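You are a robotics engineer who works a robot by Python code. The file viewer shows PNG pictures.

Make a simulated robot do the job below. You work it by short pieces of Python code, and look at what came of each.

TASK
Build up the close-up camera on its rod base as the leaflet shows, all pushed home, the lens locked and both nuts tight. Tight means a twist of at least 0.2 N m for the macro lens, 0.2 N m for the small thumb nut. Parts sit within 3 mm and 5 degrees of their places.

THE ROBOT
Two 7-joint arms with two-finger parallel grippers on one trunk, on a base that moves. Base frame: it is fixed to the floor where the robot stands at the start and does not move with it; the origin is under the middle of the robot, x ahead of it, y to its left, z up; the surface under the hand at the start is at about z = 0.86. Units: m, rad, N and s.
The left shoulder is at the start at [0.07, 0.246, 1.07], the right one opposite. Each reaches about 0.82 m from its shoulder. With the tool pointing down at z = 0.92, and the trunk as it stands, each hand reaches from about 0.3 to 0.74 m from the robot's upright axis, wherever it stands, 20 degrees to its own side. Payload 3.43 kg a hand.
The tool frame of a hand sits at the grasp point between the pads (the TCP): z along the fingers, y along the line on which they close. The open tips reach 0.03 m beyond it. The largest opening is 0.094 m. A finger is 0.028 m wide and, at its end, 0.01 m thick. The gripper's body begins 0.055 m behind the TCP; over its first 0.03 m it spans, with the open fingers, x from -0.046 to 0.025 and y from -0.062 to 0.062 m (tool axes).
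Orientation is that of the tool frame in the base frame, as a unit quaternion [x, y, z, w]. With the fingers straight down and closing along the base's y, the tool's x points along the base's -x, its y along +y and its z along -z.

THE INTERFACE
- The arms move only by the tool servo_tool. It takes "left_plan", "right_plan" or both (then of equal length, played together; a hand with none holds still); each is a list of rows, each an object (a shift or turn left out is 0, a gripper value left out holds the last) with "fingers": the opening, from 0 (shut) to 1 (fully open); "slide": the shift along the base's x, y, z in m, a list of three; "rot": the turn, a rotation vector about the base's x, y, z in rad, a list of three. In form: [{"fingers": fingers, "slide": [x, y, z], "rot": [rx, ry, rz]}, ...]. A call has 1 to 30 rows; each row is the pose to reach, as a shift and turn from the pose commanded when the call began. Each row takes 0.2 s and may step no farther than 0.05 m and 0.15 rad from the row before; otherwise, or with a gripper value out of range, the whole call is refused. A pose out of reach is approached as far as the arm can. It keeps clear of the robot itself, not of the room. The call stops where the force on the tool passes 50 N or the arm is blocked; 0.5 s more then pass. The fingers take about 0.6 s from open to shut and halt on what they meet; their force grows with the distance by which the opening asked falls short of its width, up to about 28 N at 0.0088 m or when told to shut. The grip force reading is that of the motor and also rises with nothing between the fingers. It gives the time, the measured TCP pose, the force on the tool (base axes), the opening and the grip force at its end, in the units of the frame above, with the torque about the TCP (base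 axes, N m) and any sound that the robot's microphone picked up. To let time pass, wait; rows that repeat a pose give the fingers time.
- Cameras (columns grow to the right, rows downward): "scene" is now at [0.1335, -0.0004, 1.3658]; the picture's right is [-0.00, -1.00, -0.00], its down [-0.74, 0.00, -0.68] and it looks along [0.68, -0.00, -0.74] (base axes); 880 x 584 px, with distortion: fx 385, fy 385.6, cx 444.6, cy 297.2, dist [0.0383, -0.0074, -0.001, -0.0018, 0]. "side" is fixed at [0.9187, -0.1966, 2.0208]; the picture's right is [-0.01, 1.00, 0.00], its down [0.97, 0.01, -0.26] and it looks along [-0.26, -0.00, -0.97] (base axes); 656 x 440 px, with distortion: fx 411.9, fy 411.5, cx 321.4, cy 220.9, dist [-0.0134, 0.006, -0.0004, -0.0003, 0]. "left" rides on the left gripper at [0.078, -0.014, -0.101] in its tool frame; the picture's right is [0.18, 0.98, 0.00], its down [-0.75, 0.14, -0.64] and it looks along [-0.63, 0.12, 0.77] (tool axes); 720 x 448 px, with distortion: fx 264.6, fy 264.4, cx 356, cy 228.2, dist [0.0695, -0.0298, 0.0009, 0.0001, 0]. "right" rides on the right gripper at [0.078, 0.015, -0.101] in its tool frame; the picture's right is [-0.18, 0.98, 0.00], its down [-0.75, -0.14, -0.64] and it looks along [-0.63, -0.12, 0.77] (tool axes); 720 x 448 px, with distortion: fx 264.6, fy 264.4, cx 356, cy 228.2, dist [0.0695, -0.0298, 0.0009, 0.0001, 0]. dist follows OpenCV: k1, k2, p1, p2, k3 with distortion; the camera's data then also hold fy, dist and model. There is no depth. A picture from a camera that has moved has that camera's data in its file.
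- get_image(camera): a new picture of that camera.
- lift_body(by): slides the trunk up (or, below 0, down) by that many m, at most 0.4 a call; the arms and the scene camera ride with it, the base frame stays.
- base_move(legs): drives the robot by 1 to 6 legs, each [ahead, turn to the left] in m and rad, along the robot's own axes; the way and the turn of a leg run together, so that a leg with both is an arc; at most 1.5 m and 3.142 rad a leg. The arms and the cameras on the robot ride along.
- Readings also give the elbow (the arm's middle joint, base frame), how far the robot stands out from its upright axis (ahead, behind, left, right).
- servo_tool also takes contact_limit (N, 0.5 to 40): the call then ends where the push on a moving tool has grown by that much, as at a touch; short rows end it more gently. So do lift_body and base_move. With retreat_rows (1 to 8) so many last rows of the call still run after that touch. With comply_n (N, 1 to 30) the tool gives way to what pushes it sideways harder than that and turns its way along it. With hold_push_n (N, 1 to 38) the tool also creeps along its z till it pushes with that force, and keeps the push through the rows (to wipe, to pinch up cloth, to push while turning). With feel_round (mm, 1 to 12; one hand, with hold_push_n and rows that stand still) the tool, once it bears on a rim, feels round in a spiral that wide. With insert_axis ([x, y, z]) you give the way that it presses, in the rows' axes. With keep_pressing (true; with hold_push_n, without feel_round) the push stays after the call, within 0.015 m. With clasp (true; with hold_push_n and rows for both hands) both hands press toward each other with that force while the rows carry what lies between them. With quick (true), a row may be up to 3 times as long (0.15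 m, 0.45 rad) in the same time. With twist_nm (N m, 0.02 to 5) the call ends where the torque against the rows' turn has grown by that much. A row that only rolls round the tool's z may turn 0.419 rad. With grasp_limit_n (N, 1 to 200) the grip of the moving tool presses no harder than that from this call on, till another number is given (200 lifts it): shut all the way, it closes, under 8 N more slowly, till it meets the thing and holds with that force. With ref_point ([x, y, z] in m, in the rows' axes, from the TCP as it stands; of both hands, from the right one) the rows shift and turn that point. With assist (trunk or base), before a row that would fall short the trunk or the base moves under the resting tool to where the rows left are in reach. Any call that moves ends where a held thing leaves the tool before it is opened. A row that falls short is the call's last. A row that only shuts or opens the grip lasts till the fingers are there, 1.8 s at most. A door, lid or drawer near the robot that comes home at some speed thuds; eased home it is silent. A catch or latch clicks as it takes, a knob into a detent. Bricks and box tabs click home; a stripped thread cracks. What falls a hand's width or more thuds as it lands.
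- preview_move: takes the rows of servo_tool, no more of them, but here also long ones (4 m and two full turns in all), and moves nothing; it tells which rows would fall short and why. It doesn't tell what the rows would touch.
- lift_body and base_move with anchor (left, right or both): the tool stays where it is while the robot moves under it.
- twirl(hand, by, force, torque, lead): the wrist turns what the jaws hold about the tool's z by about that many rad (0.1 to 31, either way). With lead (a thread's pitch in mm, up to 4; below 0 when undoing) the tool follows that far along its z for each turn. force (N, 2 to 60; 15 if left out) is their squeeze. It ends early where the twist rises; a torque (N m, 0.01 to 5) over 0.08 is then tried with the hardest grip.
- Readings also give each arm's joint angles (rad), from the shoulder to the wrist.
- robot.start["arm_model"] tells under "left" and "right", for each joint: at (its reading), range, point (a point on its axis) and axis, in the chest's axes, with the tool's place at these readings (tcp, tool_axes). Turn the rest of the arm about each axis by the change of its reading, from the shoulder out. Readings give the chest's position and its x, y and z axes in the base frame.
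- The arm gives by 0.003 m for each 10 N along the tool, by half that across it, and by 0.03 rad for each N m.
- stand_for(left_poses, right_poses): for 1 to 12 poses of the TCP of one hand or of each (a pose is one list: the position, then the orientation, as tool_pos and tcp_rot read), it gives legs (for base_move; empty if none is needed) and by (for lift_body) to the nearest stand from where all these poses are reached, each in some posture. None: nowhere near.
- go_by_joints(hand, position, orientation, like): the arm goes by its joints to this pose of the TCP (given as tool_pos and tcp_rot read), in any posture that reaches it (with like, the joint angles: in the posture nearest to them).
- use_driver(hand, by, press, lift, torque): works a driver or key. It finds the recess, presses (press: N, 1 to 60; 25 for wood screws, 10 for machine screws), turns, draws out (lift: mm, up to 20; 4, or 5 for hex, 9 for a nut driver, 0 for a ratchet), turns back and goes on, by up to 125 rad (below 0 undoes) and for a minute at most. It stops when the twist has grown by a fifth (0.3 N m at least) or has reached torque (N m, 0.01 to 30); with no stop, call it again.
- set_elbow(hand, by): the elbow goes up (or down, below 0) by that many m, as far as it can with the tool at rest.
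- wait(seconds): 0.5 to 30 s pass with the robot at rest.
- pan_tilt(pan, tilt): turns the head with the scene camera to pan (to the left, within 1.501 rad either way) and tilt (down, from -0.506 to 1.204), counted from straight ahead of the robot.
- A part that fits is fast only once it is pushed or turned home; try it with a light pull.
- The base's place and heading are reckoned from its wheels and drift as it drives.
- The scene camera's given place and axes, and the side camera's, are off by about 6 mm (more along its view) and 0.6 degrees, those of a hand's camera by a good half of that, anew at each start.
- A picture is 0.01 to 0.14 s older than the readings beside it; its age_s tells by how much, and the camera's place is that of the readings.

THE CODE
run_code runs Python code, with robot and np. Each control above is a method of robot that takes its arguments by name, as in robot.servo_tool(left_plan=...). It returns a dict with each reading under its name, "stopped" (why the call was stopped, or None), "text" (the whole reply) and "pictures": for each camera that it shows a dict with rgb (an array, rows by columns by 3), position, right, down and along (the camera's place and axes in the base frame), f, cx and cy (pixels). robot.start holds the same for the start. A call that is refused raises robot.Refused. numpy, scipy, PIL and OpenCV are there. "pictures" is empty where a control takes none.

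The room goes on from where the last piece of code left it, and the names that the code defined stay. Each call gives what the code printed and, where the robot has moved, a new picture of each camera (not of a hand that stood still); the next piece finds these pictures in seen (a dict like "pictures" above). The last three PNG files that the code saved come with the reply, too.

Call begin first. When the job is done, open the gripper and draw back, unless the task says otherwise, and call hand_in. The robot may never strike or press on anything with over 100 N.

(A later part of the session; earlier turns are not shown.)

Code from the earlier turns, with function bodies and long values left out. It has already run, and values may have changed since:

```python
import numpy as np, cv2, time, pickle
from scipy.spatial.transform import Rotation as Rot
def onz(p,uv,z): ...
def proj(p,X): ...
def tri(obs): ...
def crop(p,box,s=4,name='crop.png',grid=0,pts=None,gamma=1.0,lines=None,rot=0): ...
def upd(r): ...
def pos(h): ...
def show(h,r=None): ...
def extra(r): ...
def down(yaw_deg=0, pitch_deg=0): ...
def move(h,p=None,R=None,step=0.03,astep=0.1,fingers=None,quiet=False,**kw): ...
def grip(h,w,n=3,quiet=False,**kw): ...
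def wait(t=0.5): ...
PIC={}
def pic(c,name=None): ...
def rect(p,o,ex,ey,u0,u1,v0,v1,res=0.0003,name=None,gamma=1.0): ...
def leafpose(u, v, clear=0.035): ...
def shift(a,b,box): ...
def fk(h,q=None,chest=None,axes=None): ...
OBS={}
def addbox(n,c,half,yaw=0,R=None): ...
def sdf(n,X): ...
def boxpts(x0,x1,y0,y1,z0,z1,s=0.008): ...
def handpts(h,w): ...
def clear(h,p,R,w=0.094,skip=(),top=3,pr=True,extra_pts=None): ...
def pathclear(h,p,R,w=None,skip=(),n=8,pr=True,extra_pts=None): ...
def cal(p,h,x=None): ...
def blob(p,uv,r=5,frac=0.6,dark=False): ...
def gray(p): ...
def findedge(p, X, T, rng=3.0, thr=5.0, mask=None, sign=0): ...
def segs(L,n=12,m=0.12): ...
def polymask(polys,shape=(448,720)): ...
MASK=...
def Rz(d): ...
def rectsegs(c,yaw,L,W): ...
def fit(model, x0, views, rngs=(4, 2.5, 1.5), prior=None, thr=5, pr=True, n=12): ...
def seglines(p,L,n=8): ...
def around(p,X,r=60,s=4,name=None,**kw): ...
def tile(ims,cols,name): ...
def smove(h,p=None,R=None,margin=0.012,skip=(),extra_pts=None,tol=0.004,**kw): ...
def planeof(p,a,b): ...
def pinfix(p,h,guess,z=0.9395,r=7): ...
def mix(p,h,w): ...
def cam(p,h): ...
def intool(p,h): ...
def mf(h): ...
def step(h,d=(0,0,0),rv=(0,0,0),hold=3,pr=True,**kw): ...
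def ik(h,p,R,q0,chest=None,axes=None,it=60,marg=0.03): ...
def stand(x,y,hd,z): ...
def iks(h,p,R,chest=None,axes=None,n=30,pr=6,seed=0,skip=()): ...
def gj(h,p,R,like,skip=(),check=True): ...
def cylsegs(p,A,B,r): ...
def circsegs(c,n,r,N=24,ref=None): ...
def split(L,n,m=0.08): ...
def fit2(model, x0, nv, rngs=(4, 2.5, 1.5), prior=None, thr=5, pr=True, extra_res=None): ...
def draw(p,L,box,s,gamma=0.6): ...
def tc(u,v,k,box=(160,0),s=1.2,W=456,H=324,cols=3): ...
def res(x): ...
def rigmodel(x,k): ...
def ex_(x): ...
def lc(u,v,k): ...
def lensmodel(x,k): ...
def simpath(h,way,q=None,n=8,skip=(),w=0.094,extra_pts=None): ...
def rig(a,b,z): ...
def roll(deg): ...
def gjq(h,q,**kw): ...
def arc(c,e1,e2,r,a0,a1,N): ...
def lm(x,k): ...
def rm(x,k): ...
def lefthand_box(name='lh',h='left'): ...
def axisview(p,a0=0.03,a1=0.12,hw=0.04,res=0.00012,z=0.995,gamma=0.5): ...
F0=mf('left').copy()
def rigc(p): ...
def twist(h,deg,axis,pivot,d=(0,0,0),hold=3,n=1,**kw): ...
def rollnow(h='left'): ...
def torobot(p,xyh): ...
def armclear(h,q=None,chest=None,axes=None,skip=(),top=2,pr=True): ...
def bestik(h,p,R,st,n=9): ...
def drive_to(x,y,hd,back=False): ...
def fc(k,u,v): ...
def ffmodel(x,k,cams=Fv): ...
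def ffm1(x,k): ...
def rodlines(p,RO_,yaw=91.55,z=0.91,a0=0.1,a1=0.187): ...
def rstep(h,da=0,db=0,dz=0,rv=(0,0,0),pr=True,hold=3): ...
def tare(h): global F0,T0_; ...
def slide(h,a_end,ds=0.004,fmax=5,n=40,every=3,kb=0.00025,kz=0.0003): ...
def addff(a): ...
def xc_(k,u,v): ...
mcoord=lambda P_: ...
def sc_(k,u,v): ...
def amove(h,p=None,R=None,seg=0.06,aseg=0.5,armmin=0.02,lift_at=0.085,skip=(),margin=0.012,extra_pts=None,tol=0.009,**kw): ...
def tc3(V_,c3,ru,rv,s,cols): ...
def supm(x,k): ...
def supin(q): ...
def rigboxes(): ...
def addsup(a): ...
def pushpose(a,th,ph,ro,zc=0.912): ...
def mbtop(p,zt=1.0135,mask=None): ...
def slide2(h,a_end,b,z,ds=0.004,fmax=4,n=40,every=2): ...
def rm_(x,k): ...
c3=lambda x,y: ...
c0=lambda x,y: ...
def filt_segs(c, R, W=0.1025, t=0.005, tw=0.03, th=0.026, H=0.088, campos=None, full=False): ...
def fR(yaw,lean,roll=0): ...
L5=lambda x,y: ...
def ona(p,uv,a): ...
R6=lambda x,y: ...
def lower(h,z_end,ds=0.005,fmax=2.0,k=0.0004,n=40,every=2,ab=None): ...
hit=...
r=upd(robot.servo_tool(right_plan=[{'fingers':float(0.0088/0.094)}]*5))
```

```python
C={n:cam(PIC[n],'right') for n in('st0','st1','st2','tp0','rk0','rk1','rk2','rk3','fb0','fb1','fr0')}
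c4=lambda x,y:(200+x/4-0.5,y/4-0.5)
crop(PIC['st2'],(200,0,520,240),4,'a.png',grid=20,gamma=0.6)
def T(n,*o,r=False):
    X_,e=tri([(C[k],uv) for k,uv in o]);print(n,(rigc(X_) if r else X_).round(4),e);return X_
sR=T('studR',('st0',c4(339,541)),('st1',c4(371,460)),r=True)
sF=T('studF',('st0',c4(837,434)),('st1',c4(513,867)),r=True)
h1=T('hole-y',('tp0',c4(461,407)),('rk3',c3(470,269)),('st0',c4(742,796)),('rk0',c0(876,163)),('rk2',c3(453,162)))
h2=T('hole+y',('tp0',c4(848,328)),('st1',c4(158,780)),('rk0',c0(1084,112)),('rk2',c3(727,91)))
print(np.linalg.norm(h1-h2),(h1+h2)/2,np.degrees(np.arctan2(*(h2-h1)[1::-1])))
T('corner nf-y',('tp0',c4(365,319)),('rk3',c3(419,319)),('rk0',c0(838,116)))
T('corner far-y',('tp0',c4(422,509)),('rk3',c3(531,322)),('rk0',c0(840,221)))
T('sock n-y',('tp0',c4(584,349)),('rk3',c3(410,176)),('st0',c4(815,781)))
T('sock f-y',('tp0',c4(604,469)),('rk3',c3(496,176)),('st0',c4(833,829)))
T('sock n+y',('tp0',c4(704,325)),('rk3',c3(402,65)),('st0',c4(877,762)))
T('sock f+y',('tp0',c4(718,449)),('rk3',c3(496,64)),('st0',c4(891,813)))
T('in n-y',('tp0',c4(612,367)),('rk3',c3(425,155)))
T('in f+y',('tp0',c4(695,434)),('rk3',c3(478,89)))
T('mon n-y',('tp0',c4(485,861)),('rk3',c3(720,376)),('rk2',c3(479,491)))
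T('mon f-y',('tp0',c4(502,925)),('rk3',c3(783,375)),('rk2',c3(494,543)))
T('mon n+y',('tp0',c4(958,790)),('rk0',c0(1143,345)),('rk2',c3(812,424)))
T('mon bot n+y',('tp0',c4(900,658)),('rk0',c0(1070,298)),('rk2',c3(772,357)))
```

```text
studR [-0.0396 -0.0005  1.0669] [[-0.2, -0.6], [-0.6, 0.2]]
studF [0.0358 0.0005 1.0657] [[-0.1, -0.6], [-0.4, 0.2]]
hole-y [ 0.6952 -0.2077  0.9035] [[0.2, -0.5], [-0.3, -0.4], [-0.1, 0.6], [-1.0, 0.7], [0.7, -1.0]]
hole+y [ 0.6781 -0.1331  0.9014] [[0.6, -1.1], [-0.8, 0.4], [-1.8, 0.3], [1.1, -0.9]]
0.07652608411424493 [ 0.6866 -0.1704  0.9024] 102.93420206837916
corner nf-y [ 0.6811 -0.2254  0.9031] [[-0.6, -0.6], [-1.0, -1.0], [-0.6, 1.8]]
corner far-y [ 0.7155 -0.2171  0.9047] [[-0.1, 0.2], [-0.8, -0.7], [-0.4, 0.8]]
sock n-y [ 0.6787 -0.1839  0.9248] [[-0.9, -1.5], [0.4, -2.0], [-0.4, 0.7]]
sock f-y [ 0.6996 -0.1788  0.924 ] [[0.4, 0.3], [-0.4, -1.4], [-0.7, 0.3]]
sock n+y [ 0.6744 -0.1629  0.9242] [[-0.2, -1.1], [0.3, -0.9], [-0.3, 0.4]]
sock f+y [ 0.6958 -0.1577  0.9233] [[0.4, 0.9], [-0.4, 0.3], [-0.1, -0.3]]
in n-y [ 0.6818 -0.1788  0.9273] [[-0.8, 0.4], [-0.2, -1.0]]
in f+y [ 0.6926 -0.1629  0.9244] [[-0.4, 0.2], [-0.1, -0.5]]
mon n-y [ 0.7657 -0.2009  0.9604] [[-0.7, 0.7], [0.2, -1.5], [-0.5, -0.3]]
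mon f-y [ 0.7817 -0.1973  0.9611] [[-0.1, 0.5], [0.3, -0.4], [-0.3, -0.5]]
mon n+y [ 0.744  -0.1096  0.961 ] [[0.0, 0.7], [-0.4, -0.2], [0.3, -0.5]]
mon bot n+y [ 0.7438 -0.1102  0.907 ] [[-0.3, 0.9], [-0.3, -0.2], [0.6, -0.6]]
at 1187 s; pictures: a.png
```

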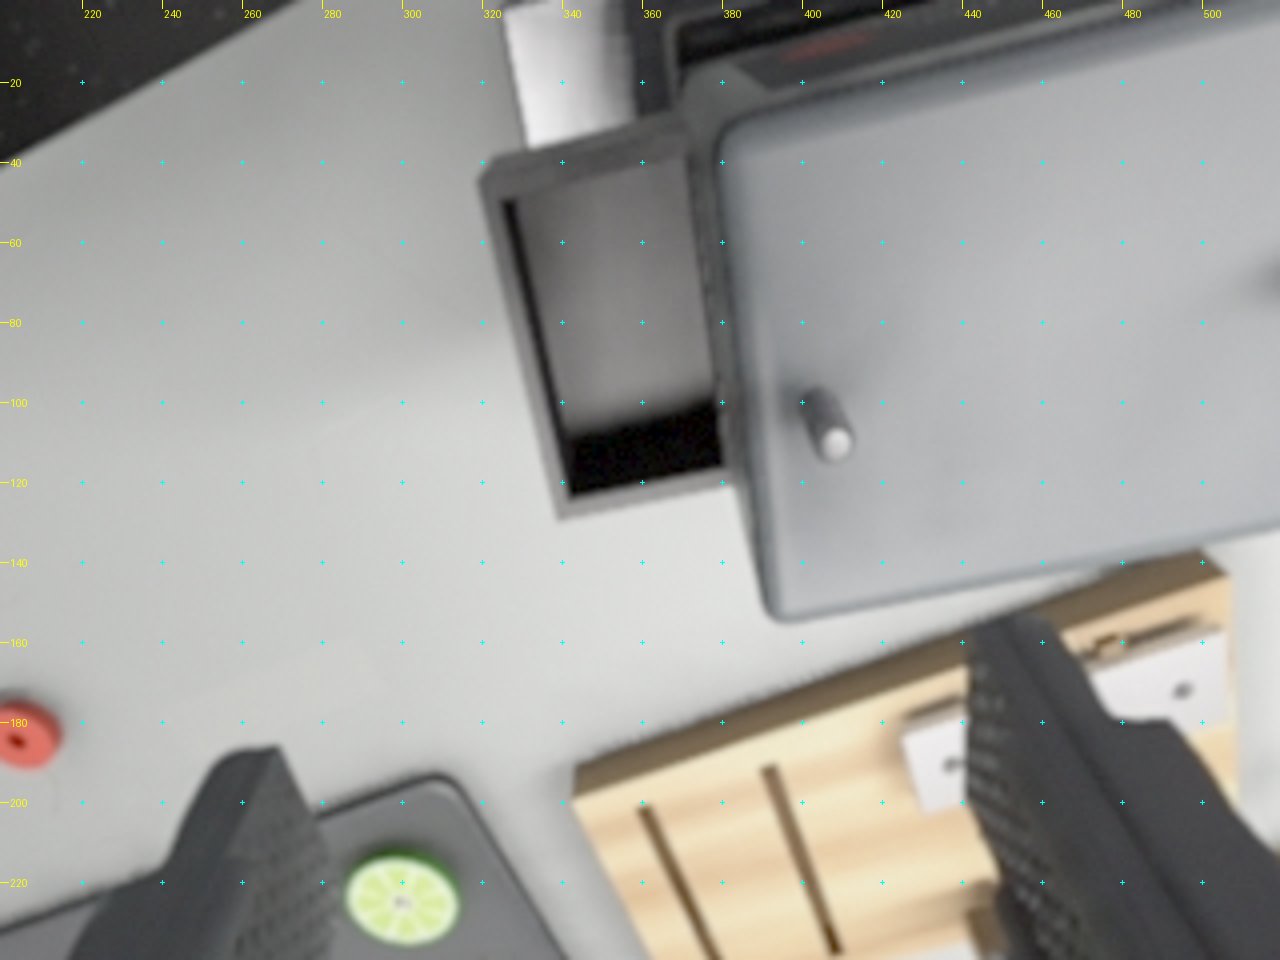

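```python
addbox('monitor',[0.763,-0.1533,0.925],[0.0085,0.047,0.037],13.2);OBS.pop('tplate')
PT=np.array([0.6869,-0.1706,0.9365]);Rt=down(13.1)
clear('right',PT,Rt,0.04,top=5)
grip('right',0.04,n=4,quiet=True)
amove('right',[*PT[:2],0.975],Rt,margin=0.01,lift_at=0.06,step=0.015)
armclear('right');tare('right')
p=cam(pic('right','tp1'),'right')
def platem(c,yaw,zt=0.903):
    R=Rz(yaw);W=lambda l,w,z:np.array([c[0],c[1],0])+R@np.array([l,w,z])
    return circsegs(W(0.038,0,zt),[0,0,1],0.0036,12)+circsegs(W(-0.038,0,zt),[0,0,1],0.0036,12)+split(rectsegs(W(0,0,zt),yaw,0.104,0.0354),6)+split(rectsegs(W(0,0,zt+0.021),yaw,0.014,0.014),3)
x=fit2(lambda x,k:(p,MASK['right'],platem(x[:2],x[2])),[*PT[:2],103.1],1,rngs=(3,2))
draw(p,platem(x[:2],x[2]),(230,20,490,220),5,gamma=1.3).save('a.png')
around(pic('scene'),[0.62,-0.18,1.0],(70,70),6,'b.png',gamma=0.7)
```

```text
clear [(0.0177, 'cam', 'body'), (0.0195, 'finger', 'rack'), (0.0227, 'cam', 'lens'), (0.0232, 'cam', 'mount'), (0.0377, 'body', 'monitor')]
arm clear [(0.1101, 'wrist', 'matte'), (0.117, 'wrist', 'body')]
tare [-0.05  0.07  0.08] [-0.003 -0.017 -0.013]
fit [  0.6869  -0.1703 103.1292] n 48 med px 0.31
at 1193 s; pictures: scene, right, side, a.png, b.png
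```

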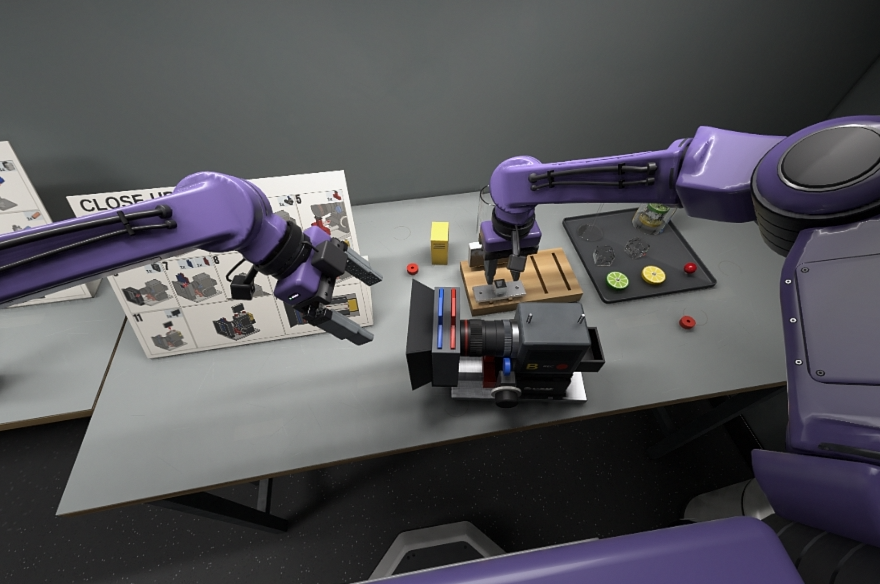

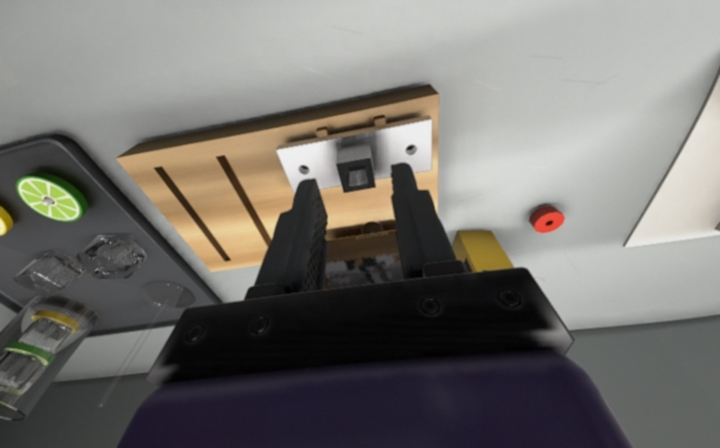

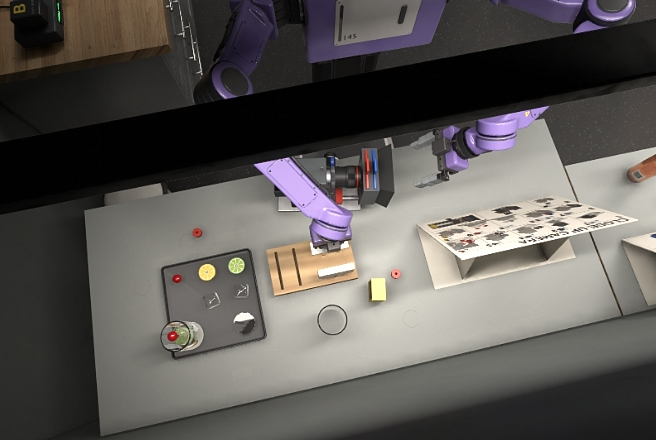

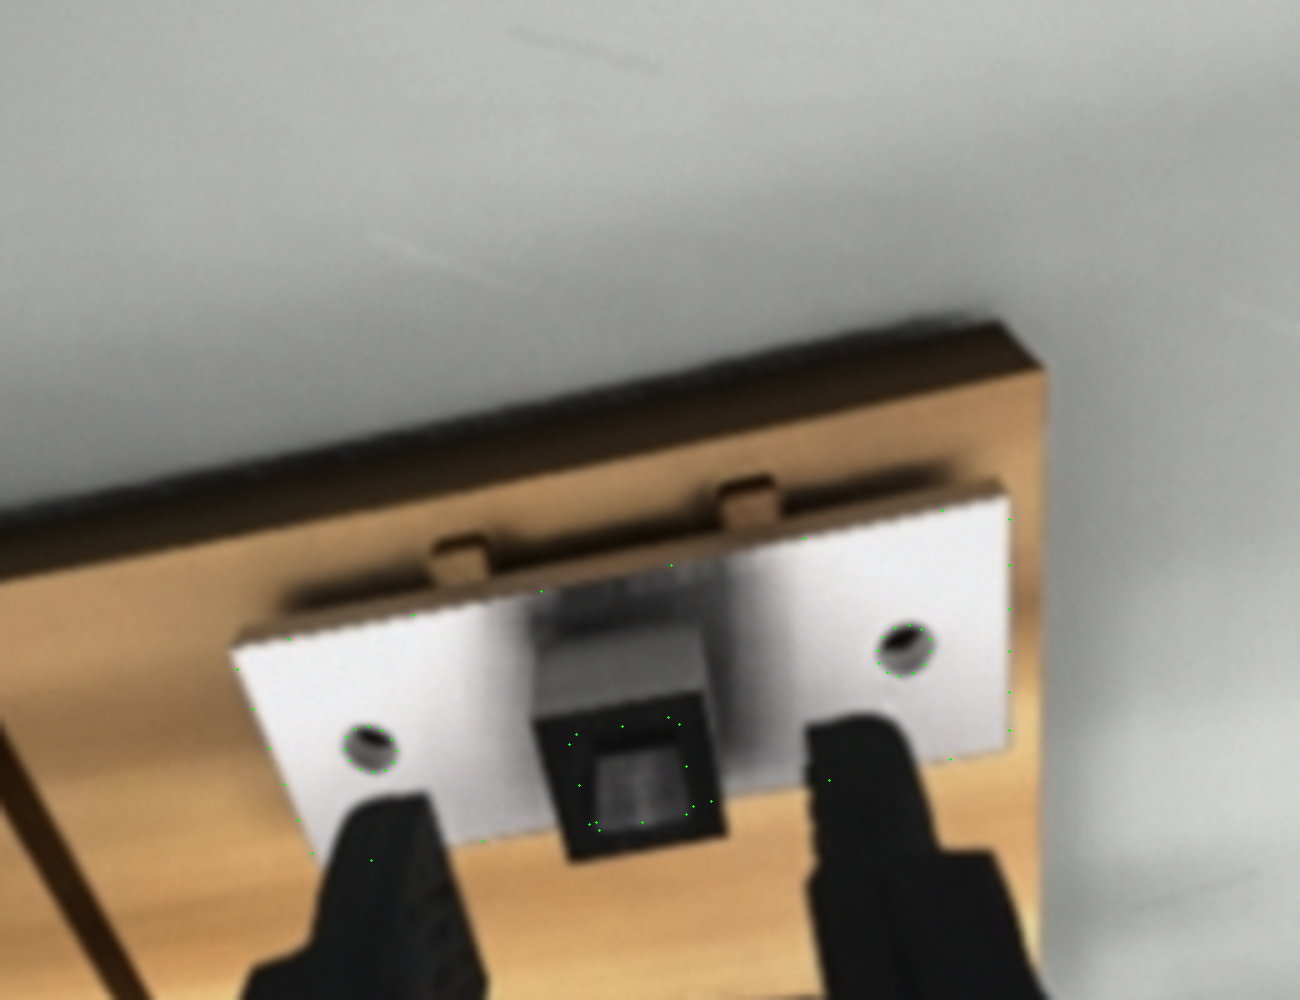

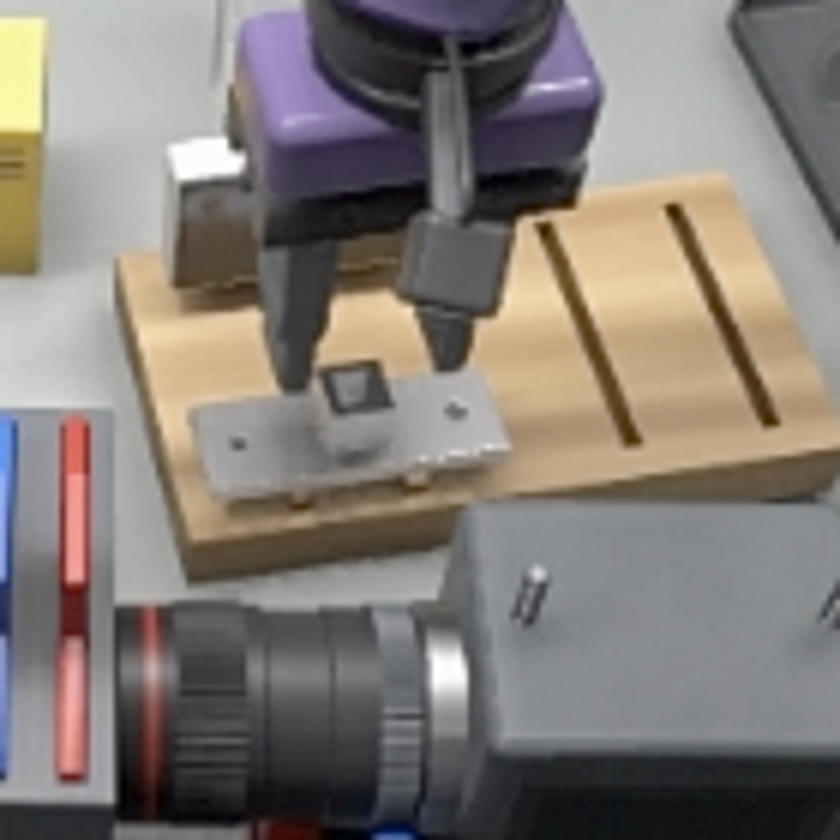

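```python
PT=np.array([0.6869,-0.1703,0.9365])
move('right',PT,Rt,step=0.01,tol=0.009,contact_limit=3)
r=upd(robot.servo_tool(right_plan=[{'fingers':float(w/0.094)} for w in(0.035,0.031,0.027,0.024,0.021,0.018,0.015,0.011,0.006,0,0,0)]));extra(r);wait(0.6);show('right');print(mf('right')-F0)
PTpick=pos('right').copy();pic('right','tp2')
for i in range(4): r=step('right',[0,0,0.003],hold=2)
move('right',[*PT[:2],1.02],Rt,step=0.015,tol=0.009)
wait(0.5);q=intool(pic('right','tp3'),'right')
zt_=PTpick[2]-0.903
def platet(x):
    R=Rot.from_euler('zy',[x[2],x[4]],degrees=True).as_matrix();W=lambda w,l,z:np.array([x[0],x[1],x[3]])+R@np.array([w,l,z])
    n=R[:,2];C_=[W(a*0.0177,b*0.052,0) for a,b in((1,1),(-1,1),(-1,-1),(1,-1))]
    return circsegs(W(0,0.038,0),n,0.0036,16)+circsegs(W(0,-0.038,0),n,0.0036,16)+split([(C_[0],C_[1]),(C_[2],C_[3]),(C_[3],C_[0])],8)
xt=fit2(lambda x,k:(q,None,platet(x)),[0,0,0,zt_,0],1,rngs=(3,2),prior=[.005,.005,2,.003,1.0])
draw(q,platet(xt),(230,80,490,240),5,gamma=1.0).save('a.png');print(zt_)
```

```text
>> right joints allow a turn about the tool's z of: [2.967, -4.189]
right pos [ 0.688  -0.1712  0.9351] x [-0.974 -0.229 -0.004] z [ 0.004  0.002 -1.   ] F [0.4, 0.8, 0.4] T [0.01, 0.0, 0.02] open 0.0405 grip 0.0 stop None
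  >> right joints allow a turn about the tool's z of: [2.967, -4.189]
right pos [ 0.6877 -0.1711  0.9353] x [-0.974 -0.229 -0.002] z [ 0.002  0.    -1.   ] F [-0.3, 0.3, -0.3] T [0.0, 0.0, -0.01] open 0.0216 grip 28.2 stop None
[-0.11  0.15  0.37]
[ 0.6878 -0.171   0.9391] F [-0.2 -0.  -0.6] T [-0.01, 0.01, 0.01] 0.0216
[ 0.6893 -0.1709  0.9427] F [ 0.1  0.1 -1. ] T [-0.01, -0.03, 0.0] 0.0216
[ 0.6879 -0.1702  0.9458] F [-0.4 -0.1 -0.8] T [0.02, 0.01, -0.02] 0.0216
[ 0.6876 -0.1702  0.9482] F [-0.1  0.2 -0.8] T [0.02, -0.01, 0.02] 0.0216
  >> right joints allow a turn about the tool's z of: [2.793, -4.363]
right pos [ 0.6867 -0.1693  1.0203] x [-0.974 -0.224 -0.004] z [ 0.004  0.002 -1.   ] F [-0.2, -0.1, -0.3] T [-0.01, -0.02, 0.01] open 0.0216 grip 27.4 stop None
fit [ 0.0001 -0.0004 -0.164   0.0333  0.4597] n 55 med px 0.26
0.032299999999999995
at 1204 s; pictures: scene, right, side, a.png
```

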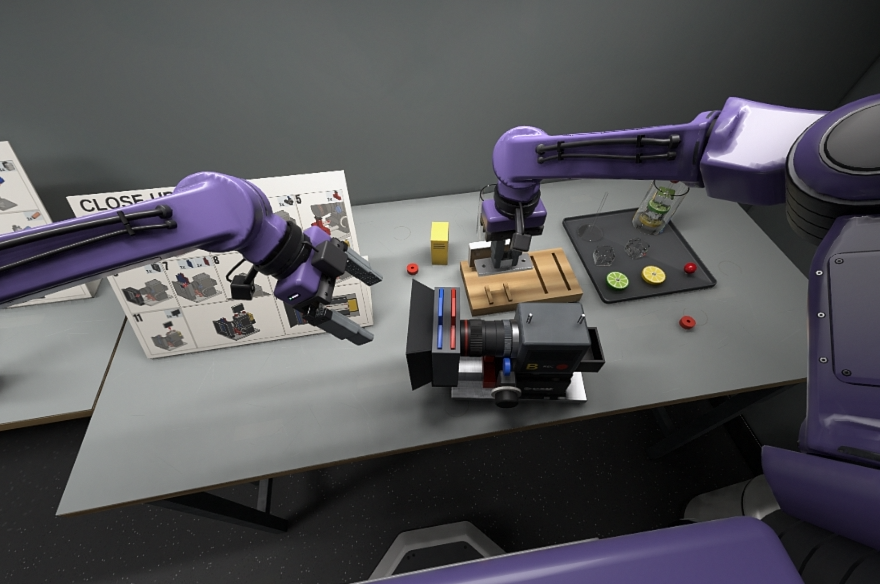

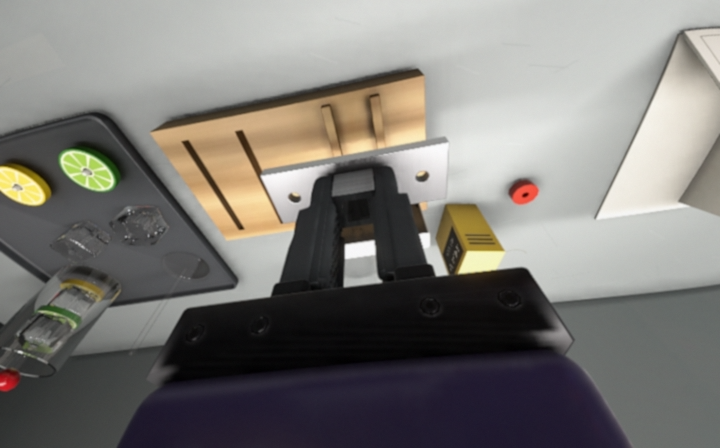

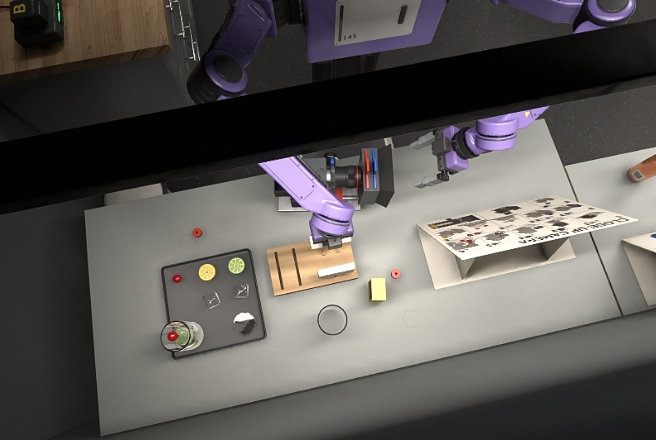

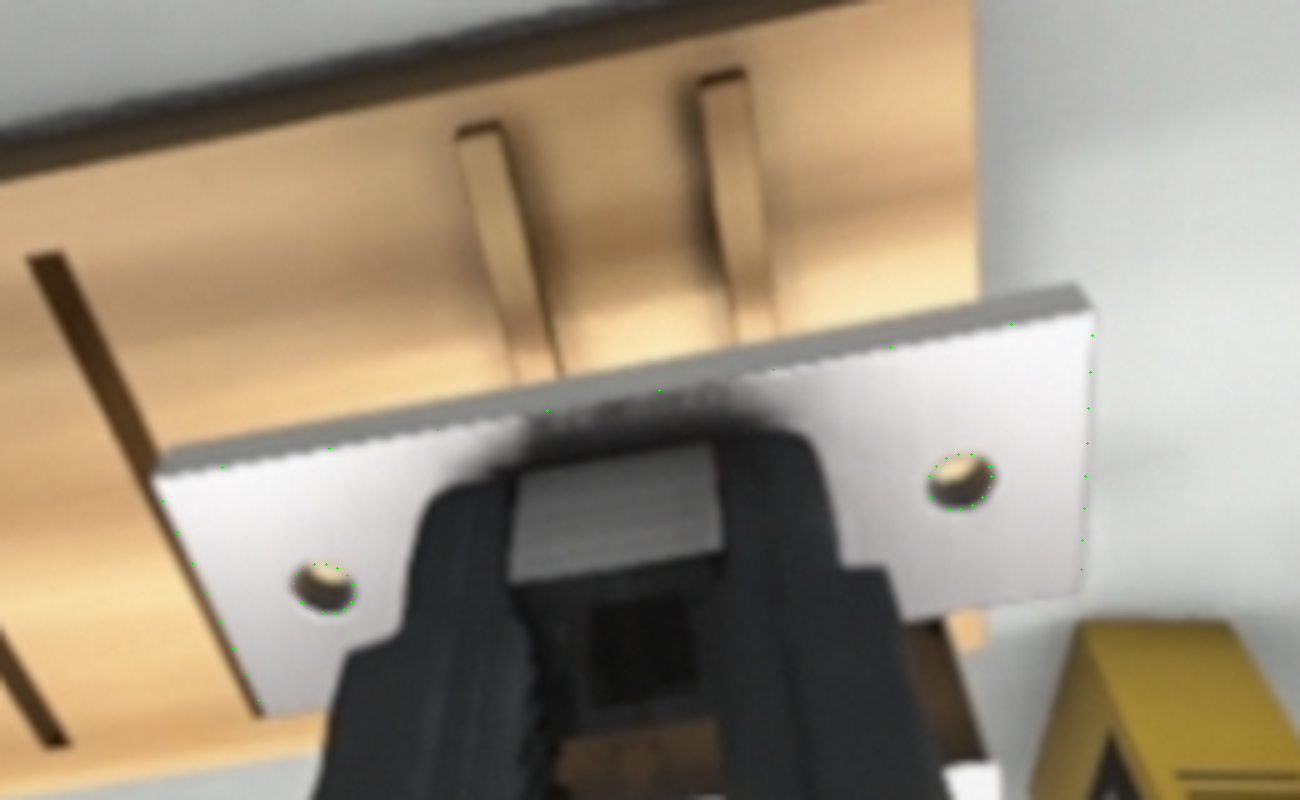

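```python
TPP=boxpts(-0.018,0.018,-0.052,0.052,0.033,0.042)
amove('right',[0.68,-0.18,1.16],down(8),extra_pts=TPP,step=0.02)
amove('right',rig(-0.002,0,1.16),down(1.7),extra_pts=TPP,step=0.02)
wait(0.5);p=pic('right','tp4');cp=cam(p,'right')
crop(p,(230,40,490,240),5,'a.png',grid=20,pts=proj(cp,np.array([sR,sF])),gamma=0.8)
crop(PIC['st2'],(380,80,440,130),10,'b.png',pts=proj(C['st2'],np.array([sR,sF])));show('right')
```

```text
right pos [ 0.5227 -0.2342  1.16  ] x [-0.999 -0.032  0.004] z [-0.004  0.004 -1.   ] F [0.0, -0.5, -0.9] T [-0.01, -0.02, -0.01] open 0.0216 grip 27.6 stop None
at 1211 s; pictures: scene, right, side, a.png, b.png
```

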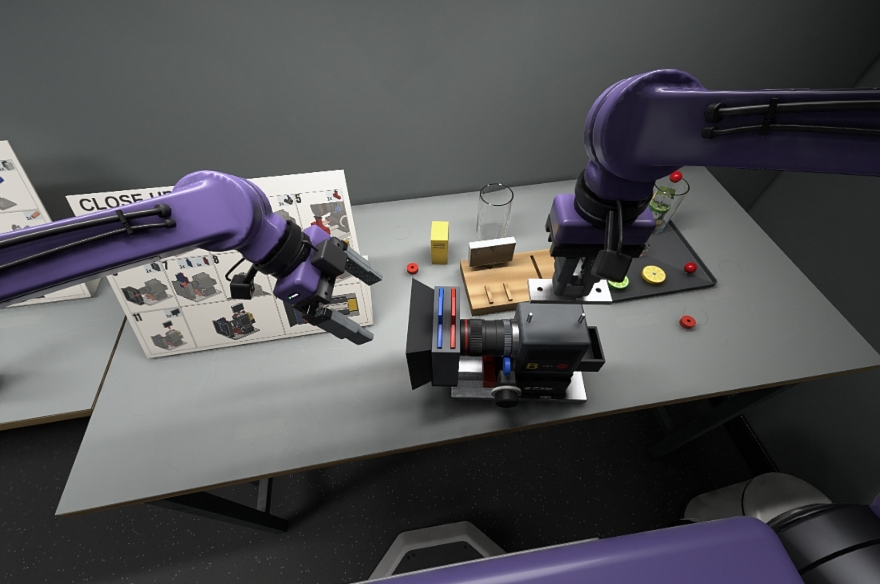

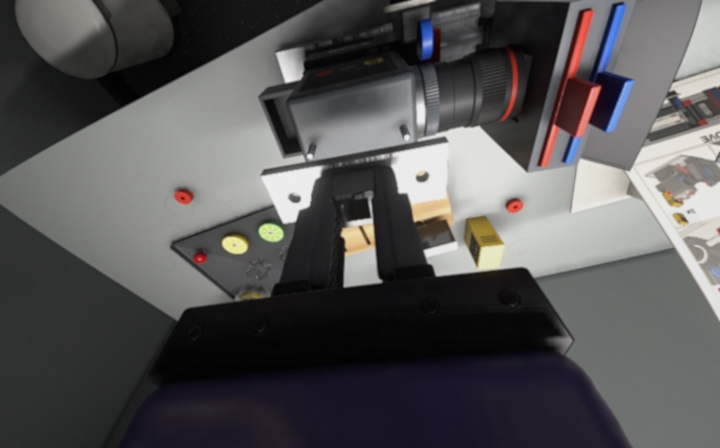

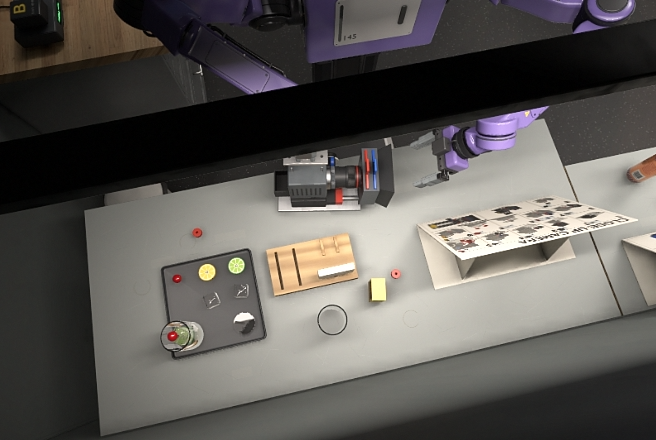

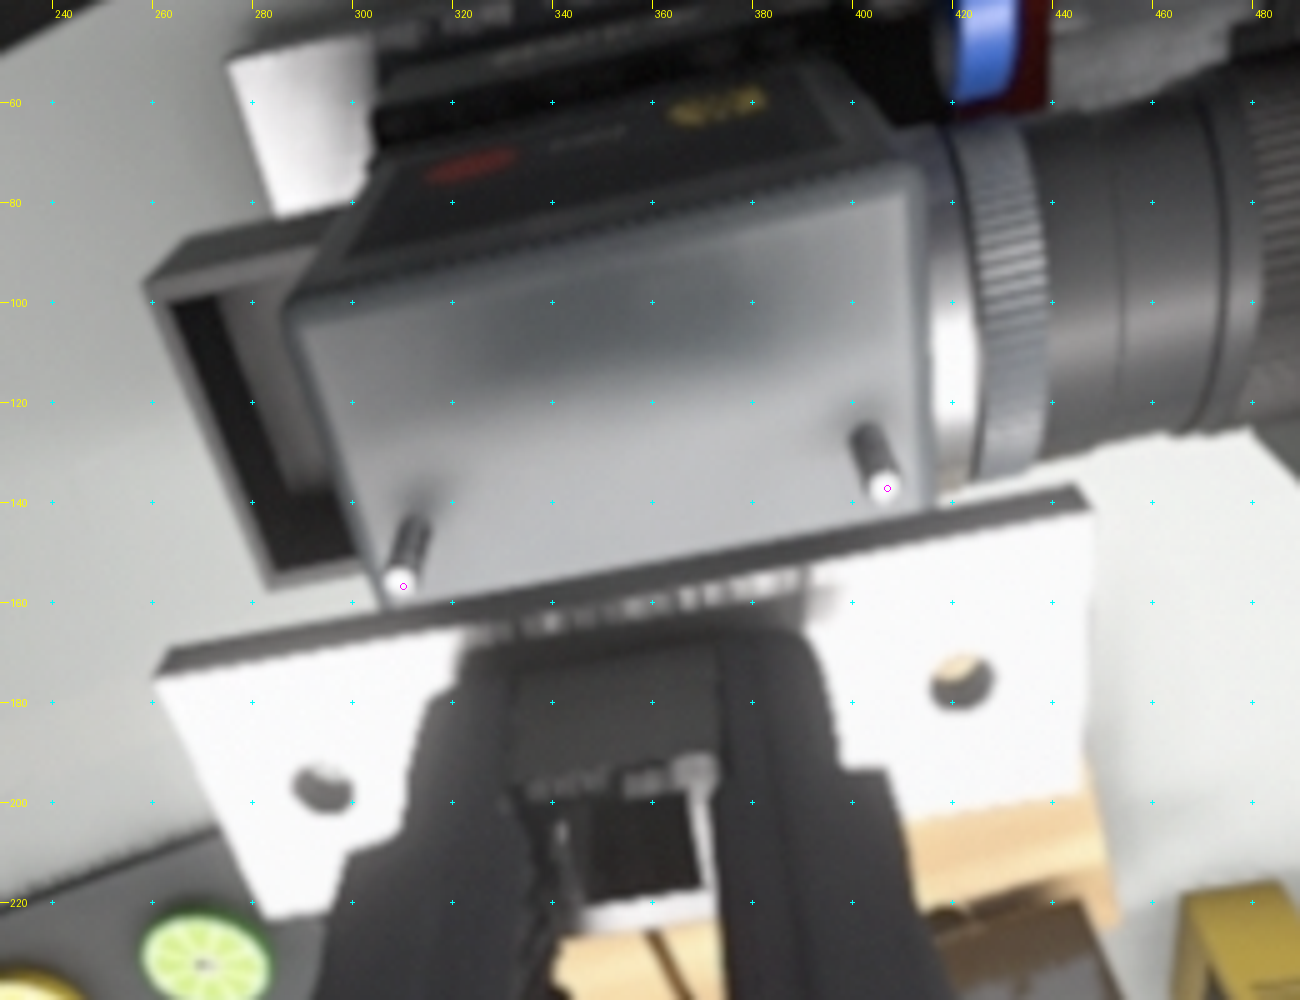

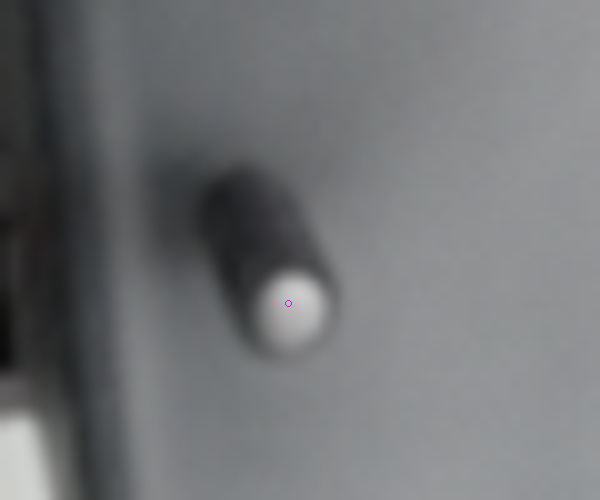

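```python
c5=lambda x,y:(230+x/5-0.5,40+y/5-0.5)
s1=onz(cp,c5(400,584),1.066);s2=onz(cp,c5(885,488),1.066);print(rigc(s1),rigc(s2),np.linalg.norm(s1-s2))
print(rigc(onz(C['st2'],(380+293/10-.5,80+309/10-.5),1.066)))
sc_=(s1+s2+sR+sF)/4;yaw_=np.degrees(np.arctan2(*((s2+sF)-(s1+sR))[1::-1]));print(rigc(sc_),yaw_)
Rg=down(yaw_-90-0.164*0+0.0)
tgt=sc_-Rg.as_matrix()@np.array([xt[0],xt[1],0]);tgt[2]=1.066+0.042+0.006
move('right',tgt,Rg,step=0.012,tol=0.009,contact_limit=3);wait(0.5)
e=tgt-pos('right');print(rigc(pos('right')),rigc(tgt))
tare('right')
around(pic('scene'),rig(0,0,1.075),(55,35),9,'b.png',gamma=0.7)
crop(pic('right'),(230,80,490,240),5,'a.png',gamma=0.9)
```

```text
[-0.0402 -0.0005  1.066 ] [0.0354 0.0008 1.066 ] 0.07565873887942198
[-0.0392 -0.0012  1.066 ]
[-0.0021  0.0001  1.0662] 92.42960056896528
  >> right joints allow a turn about the tool's z of: [2.793, -4.887]
right pos [ 0.5254 -0.2314  1.114 ] x [-0.999 -0.042 -0.004] z [ 0.004  0.004 -1.   ] F [0.1, -0.3, -1.9] T [0.04, -0.03, 0.03] open 0.0216 grip 27.7 stop None
[-0.0012 -0.0004  1.1137] [-0.0017 -0.0001  1.114 ]
tare [-0.17  0.08 -0.8 ] [ 0.03   0.003 -0.007]
at 1217 s; pictures: scene, right, side, b.png, a.png
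```

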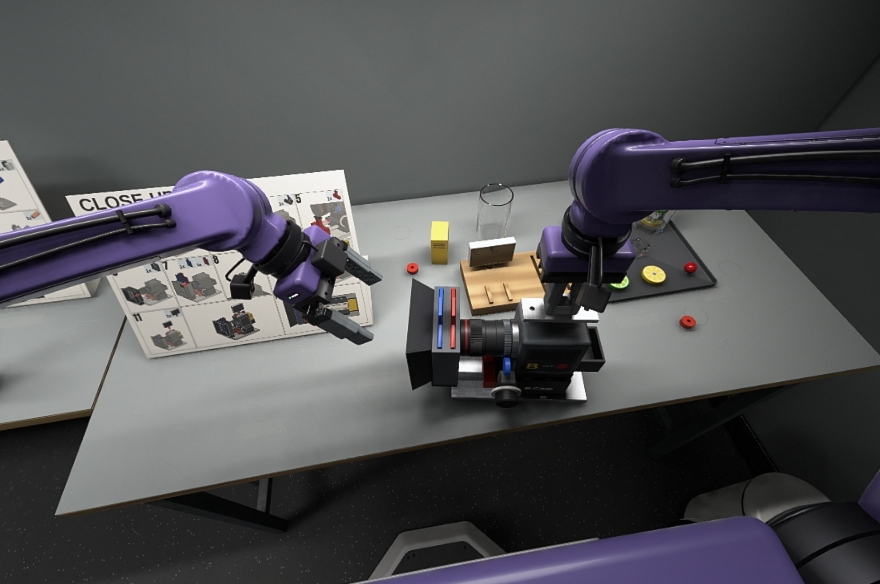

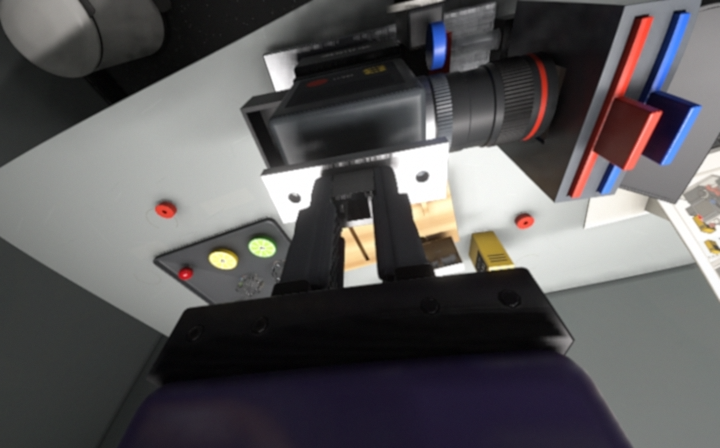

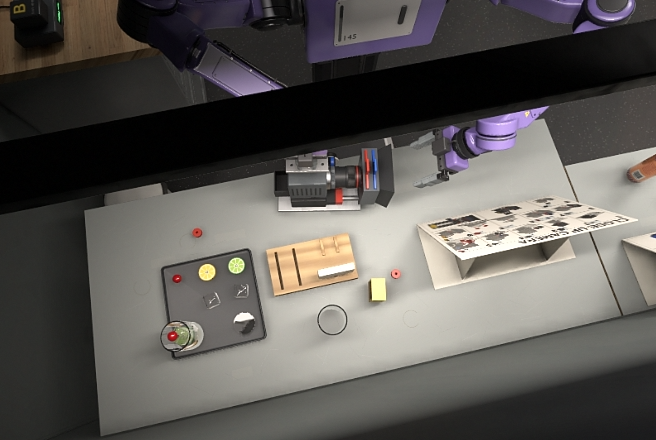

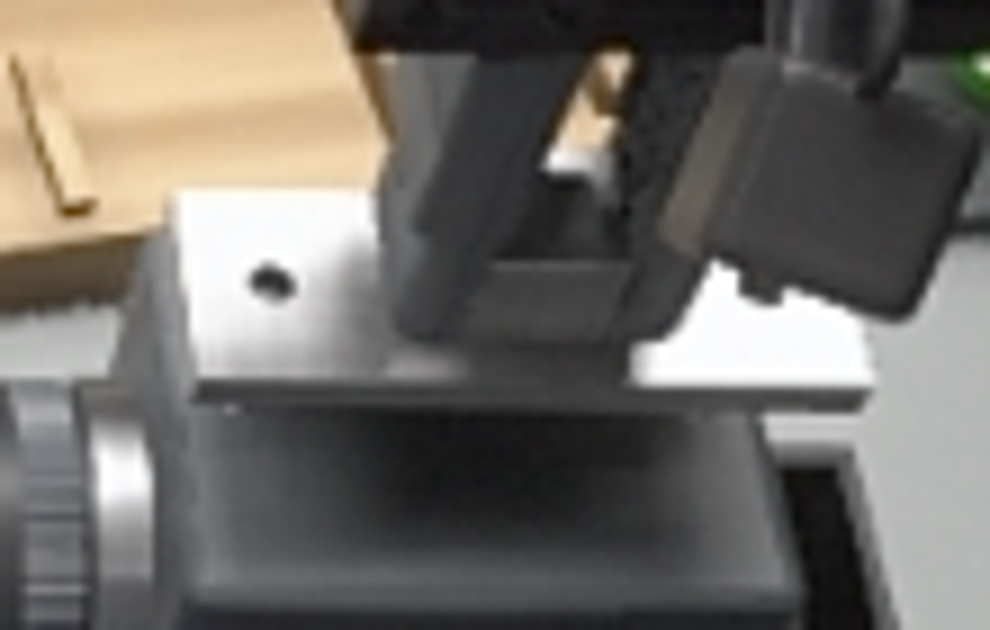

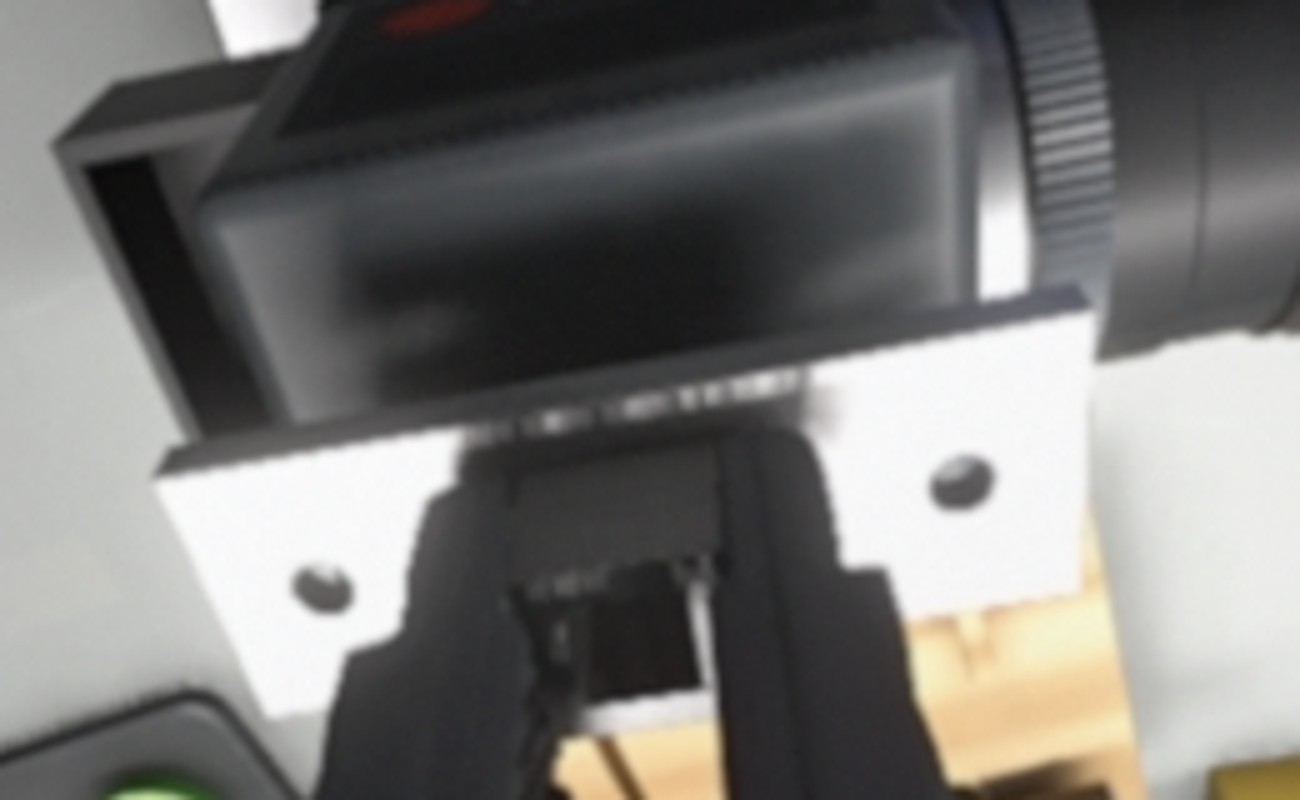

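```python
rstep('right',-0.0003,0,-0.003)
for i in range(14):
    f=rstep('right',0,0,-0.001)
    if np.linalg.norm(f)>2.0: break
crop(pic('right'),(230,80,490,240),5,'a.png',gamma=0.9)
```

```text
[  -1.8   -0.3 1112.3] F [-0.3 -0.3 -0.2] T [0.03 0.04 0.01] 
[   0.    -2.4 1111.3] F [-0.2 -0.2  0.1] T [-0.    0.03 -0.01] 
[   0.1   -2.3 1111.4] F [-0.2 -0.2 -0. ] T [ 0.03 -0.01  0.01] 
[  -0.4   -1.  1108.4] F [ 0.2 -0.1 -0.5] T [-0.    0.04 -0.  ] 
[  -1.    -0.3 1108.2] F [-0.3 -0.6 -0.3] T [-0.01  0.04 -0.  ] 
[  -0.6   -1.6 1105.8] F [0.5 0.3 0.2] T [ 0.01  0.04 -0.  ] 
[  -0.2    0.4 1107.2] F [ 0.  -0.  -0.3] T [-0.03  0.01  0.03] 
[  -1.6   -1.2 1104.4] F [-0.2 -0.6  0.7] T [-0.04  0.08  0.07] 
[  -1.8   -1.3 1104.1] F [-0.2 -0.7  2.4] T [-0.05  0.08  0.04]
at 1225 s; pictures: scene, right, side, a.png
```

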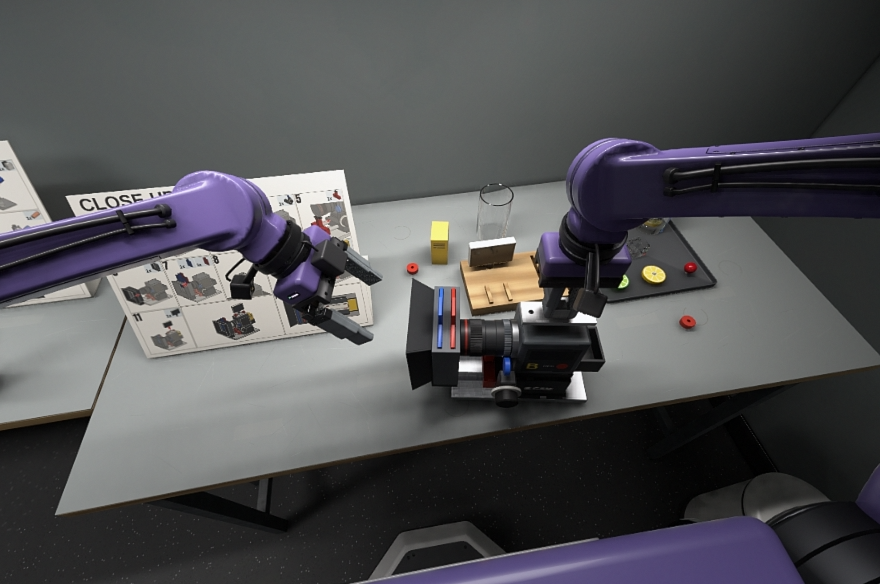

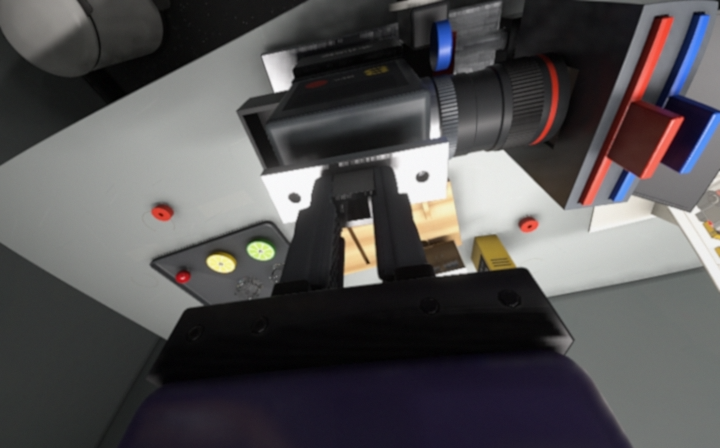

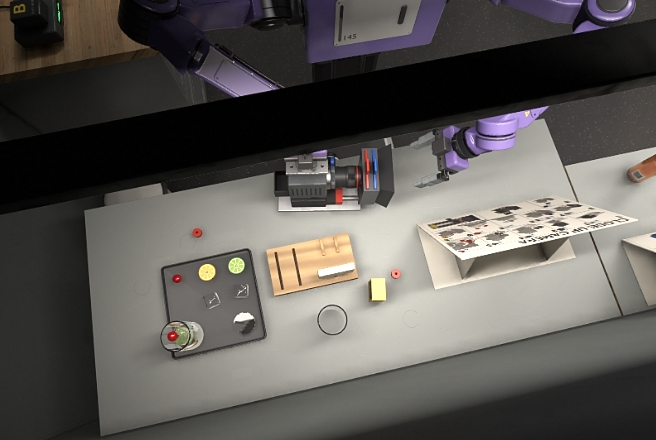

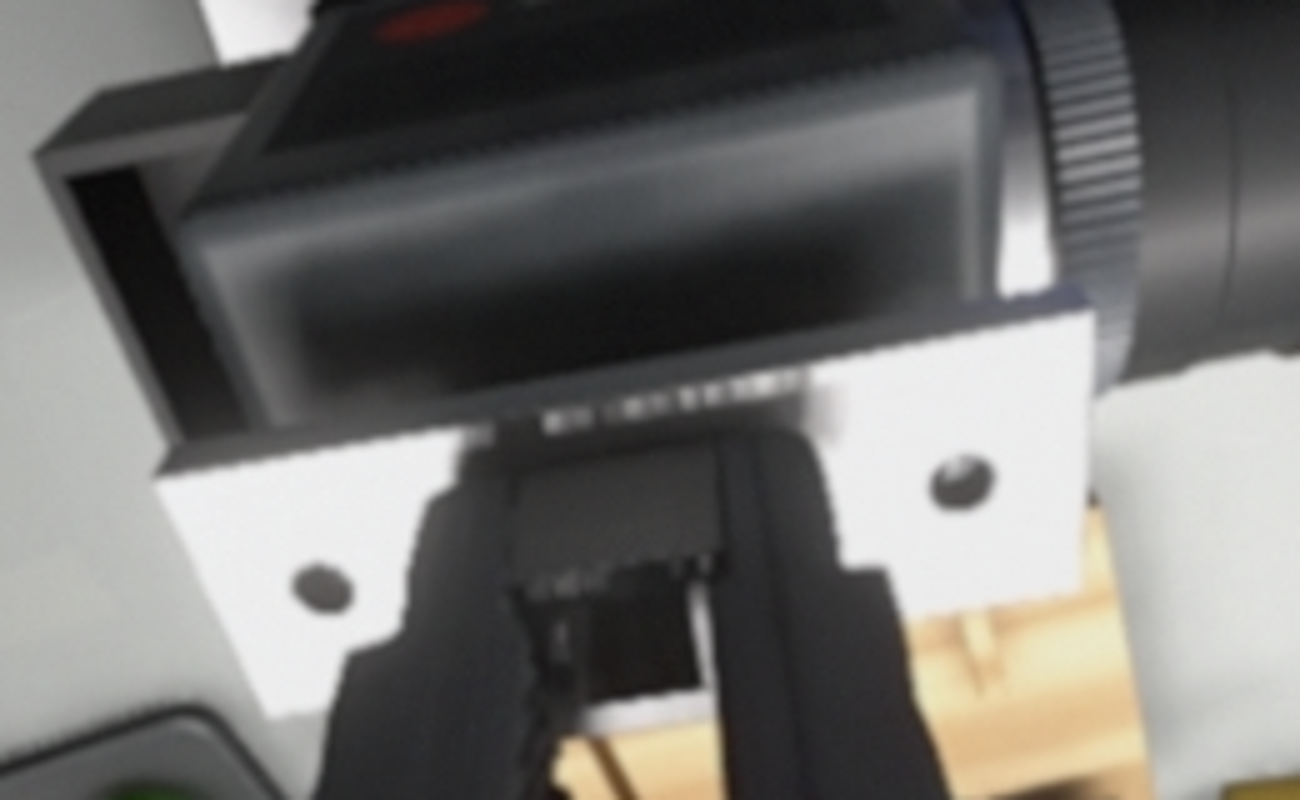

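```python
f=rstep('right',-0.0002,-0.0005,0,rv=(0,0,np.radians(0.3)))
for i in range(6):
    f=rstep('right',0,0,-0.0008)
    if np.linalg.norm(f)>4.0: break
crop(pic('right'),(230,80,490,240),5,'a.png',gamma=0.7)
```

```text
[  -1.5   -1.2 1104.5] F [-0.6 -0.6 -0.4] T [-0.02  0.05 -0.02] 
[  -1.5   -1.4 1104. ] F [-0.   0.1 -0.2] T [-0.04  0.02 -0.  ] 
[  -1.8   -1.4 1102.8] F [ 0.1 -0.1 -0. ] T [ 0.02  0.03 -0.01] 
[  -1.8   -1.7 1102.3] F [-0.2 -0.2 -0.1] T [0.02 0.04 0.02] 
[  -2.2   -1.6 1099.4] F [-0.4 -0.4  0.1] T [-0.02  0.01 -0.02] 
[  -1.8   -1.8 1099. ] F [-1.1 -0.2 -0.1] T [ 0.01  0.12 -0.  ] 
[  -1.3   -2.1 1100.6] F [-0.7  0.  -0. ] T [-0.01  0.05  0.05]
at 1231 s; pictures: scene, right, side, a.png
```

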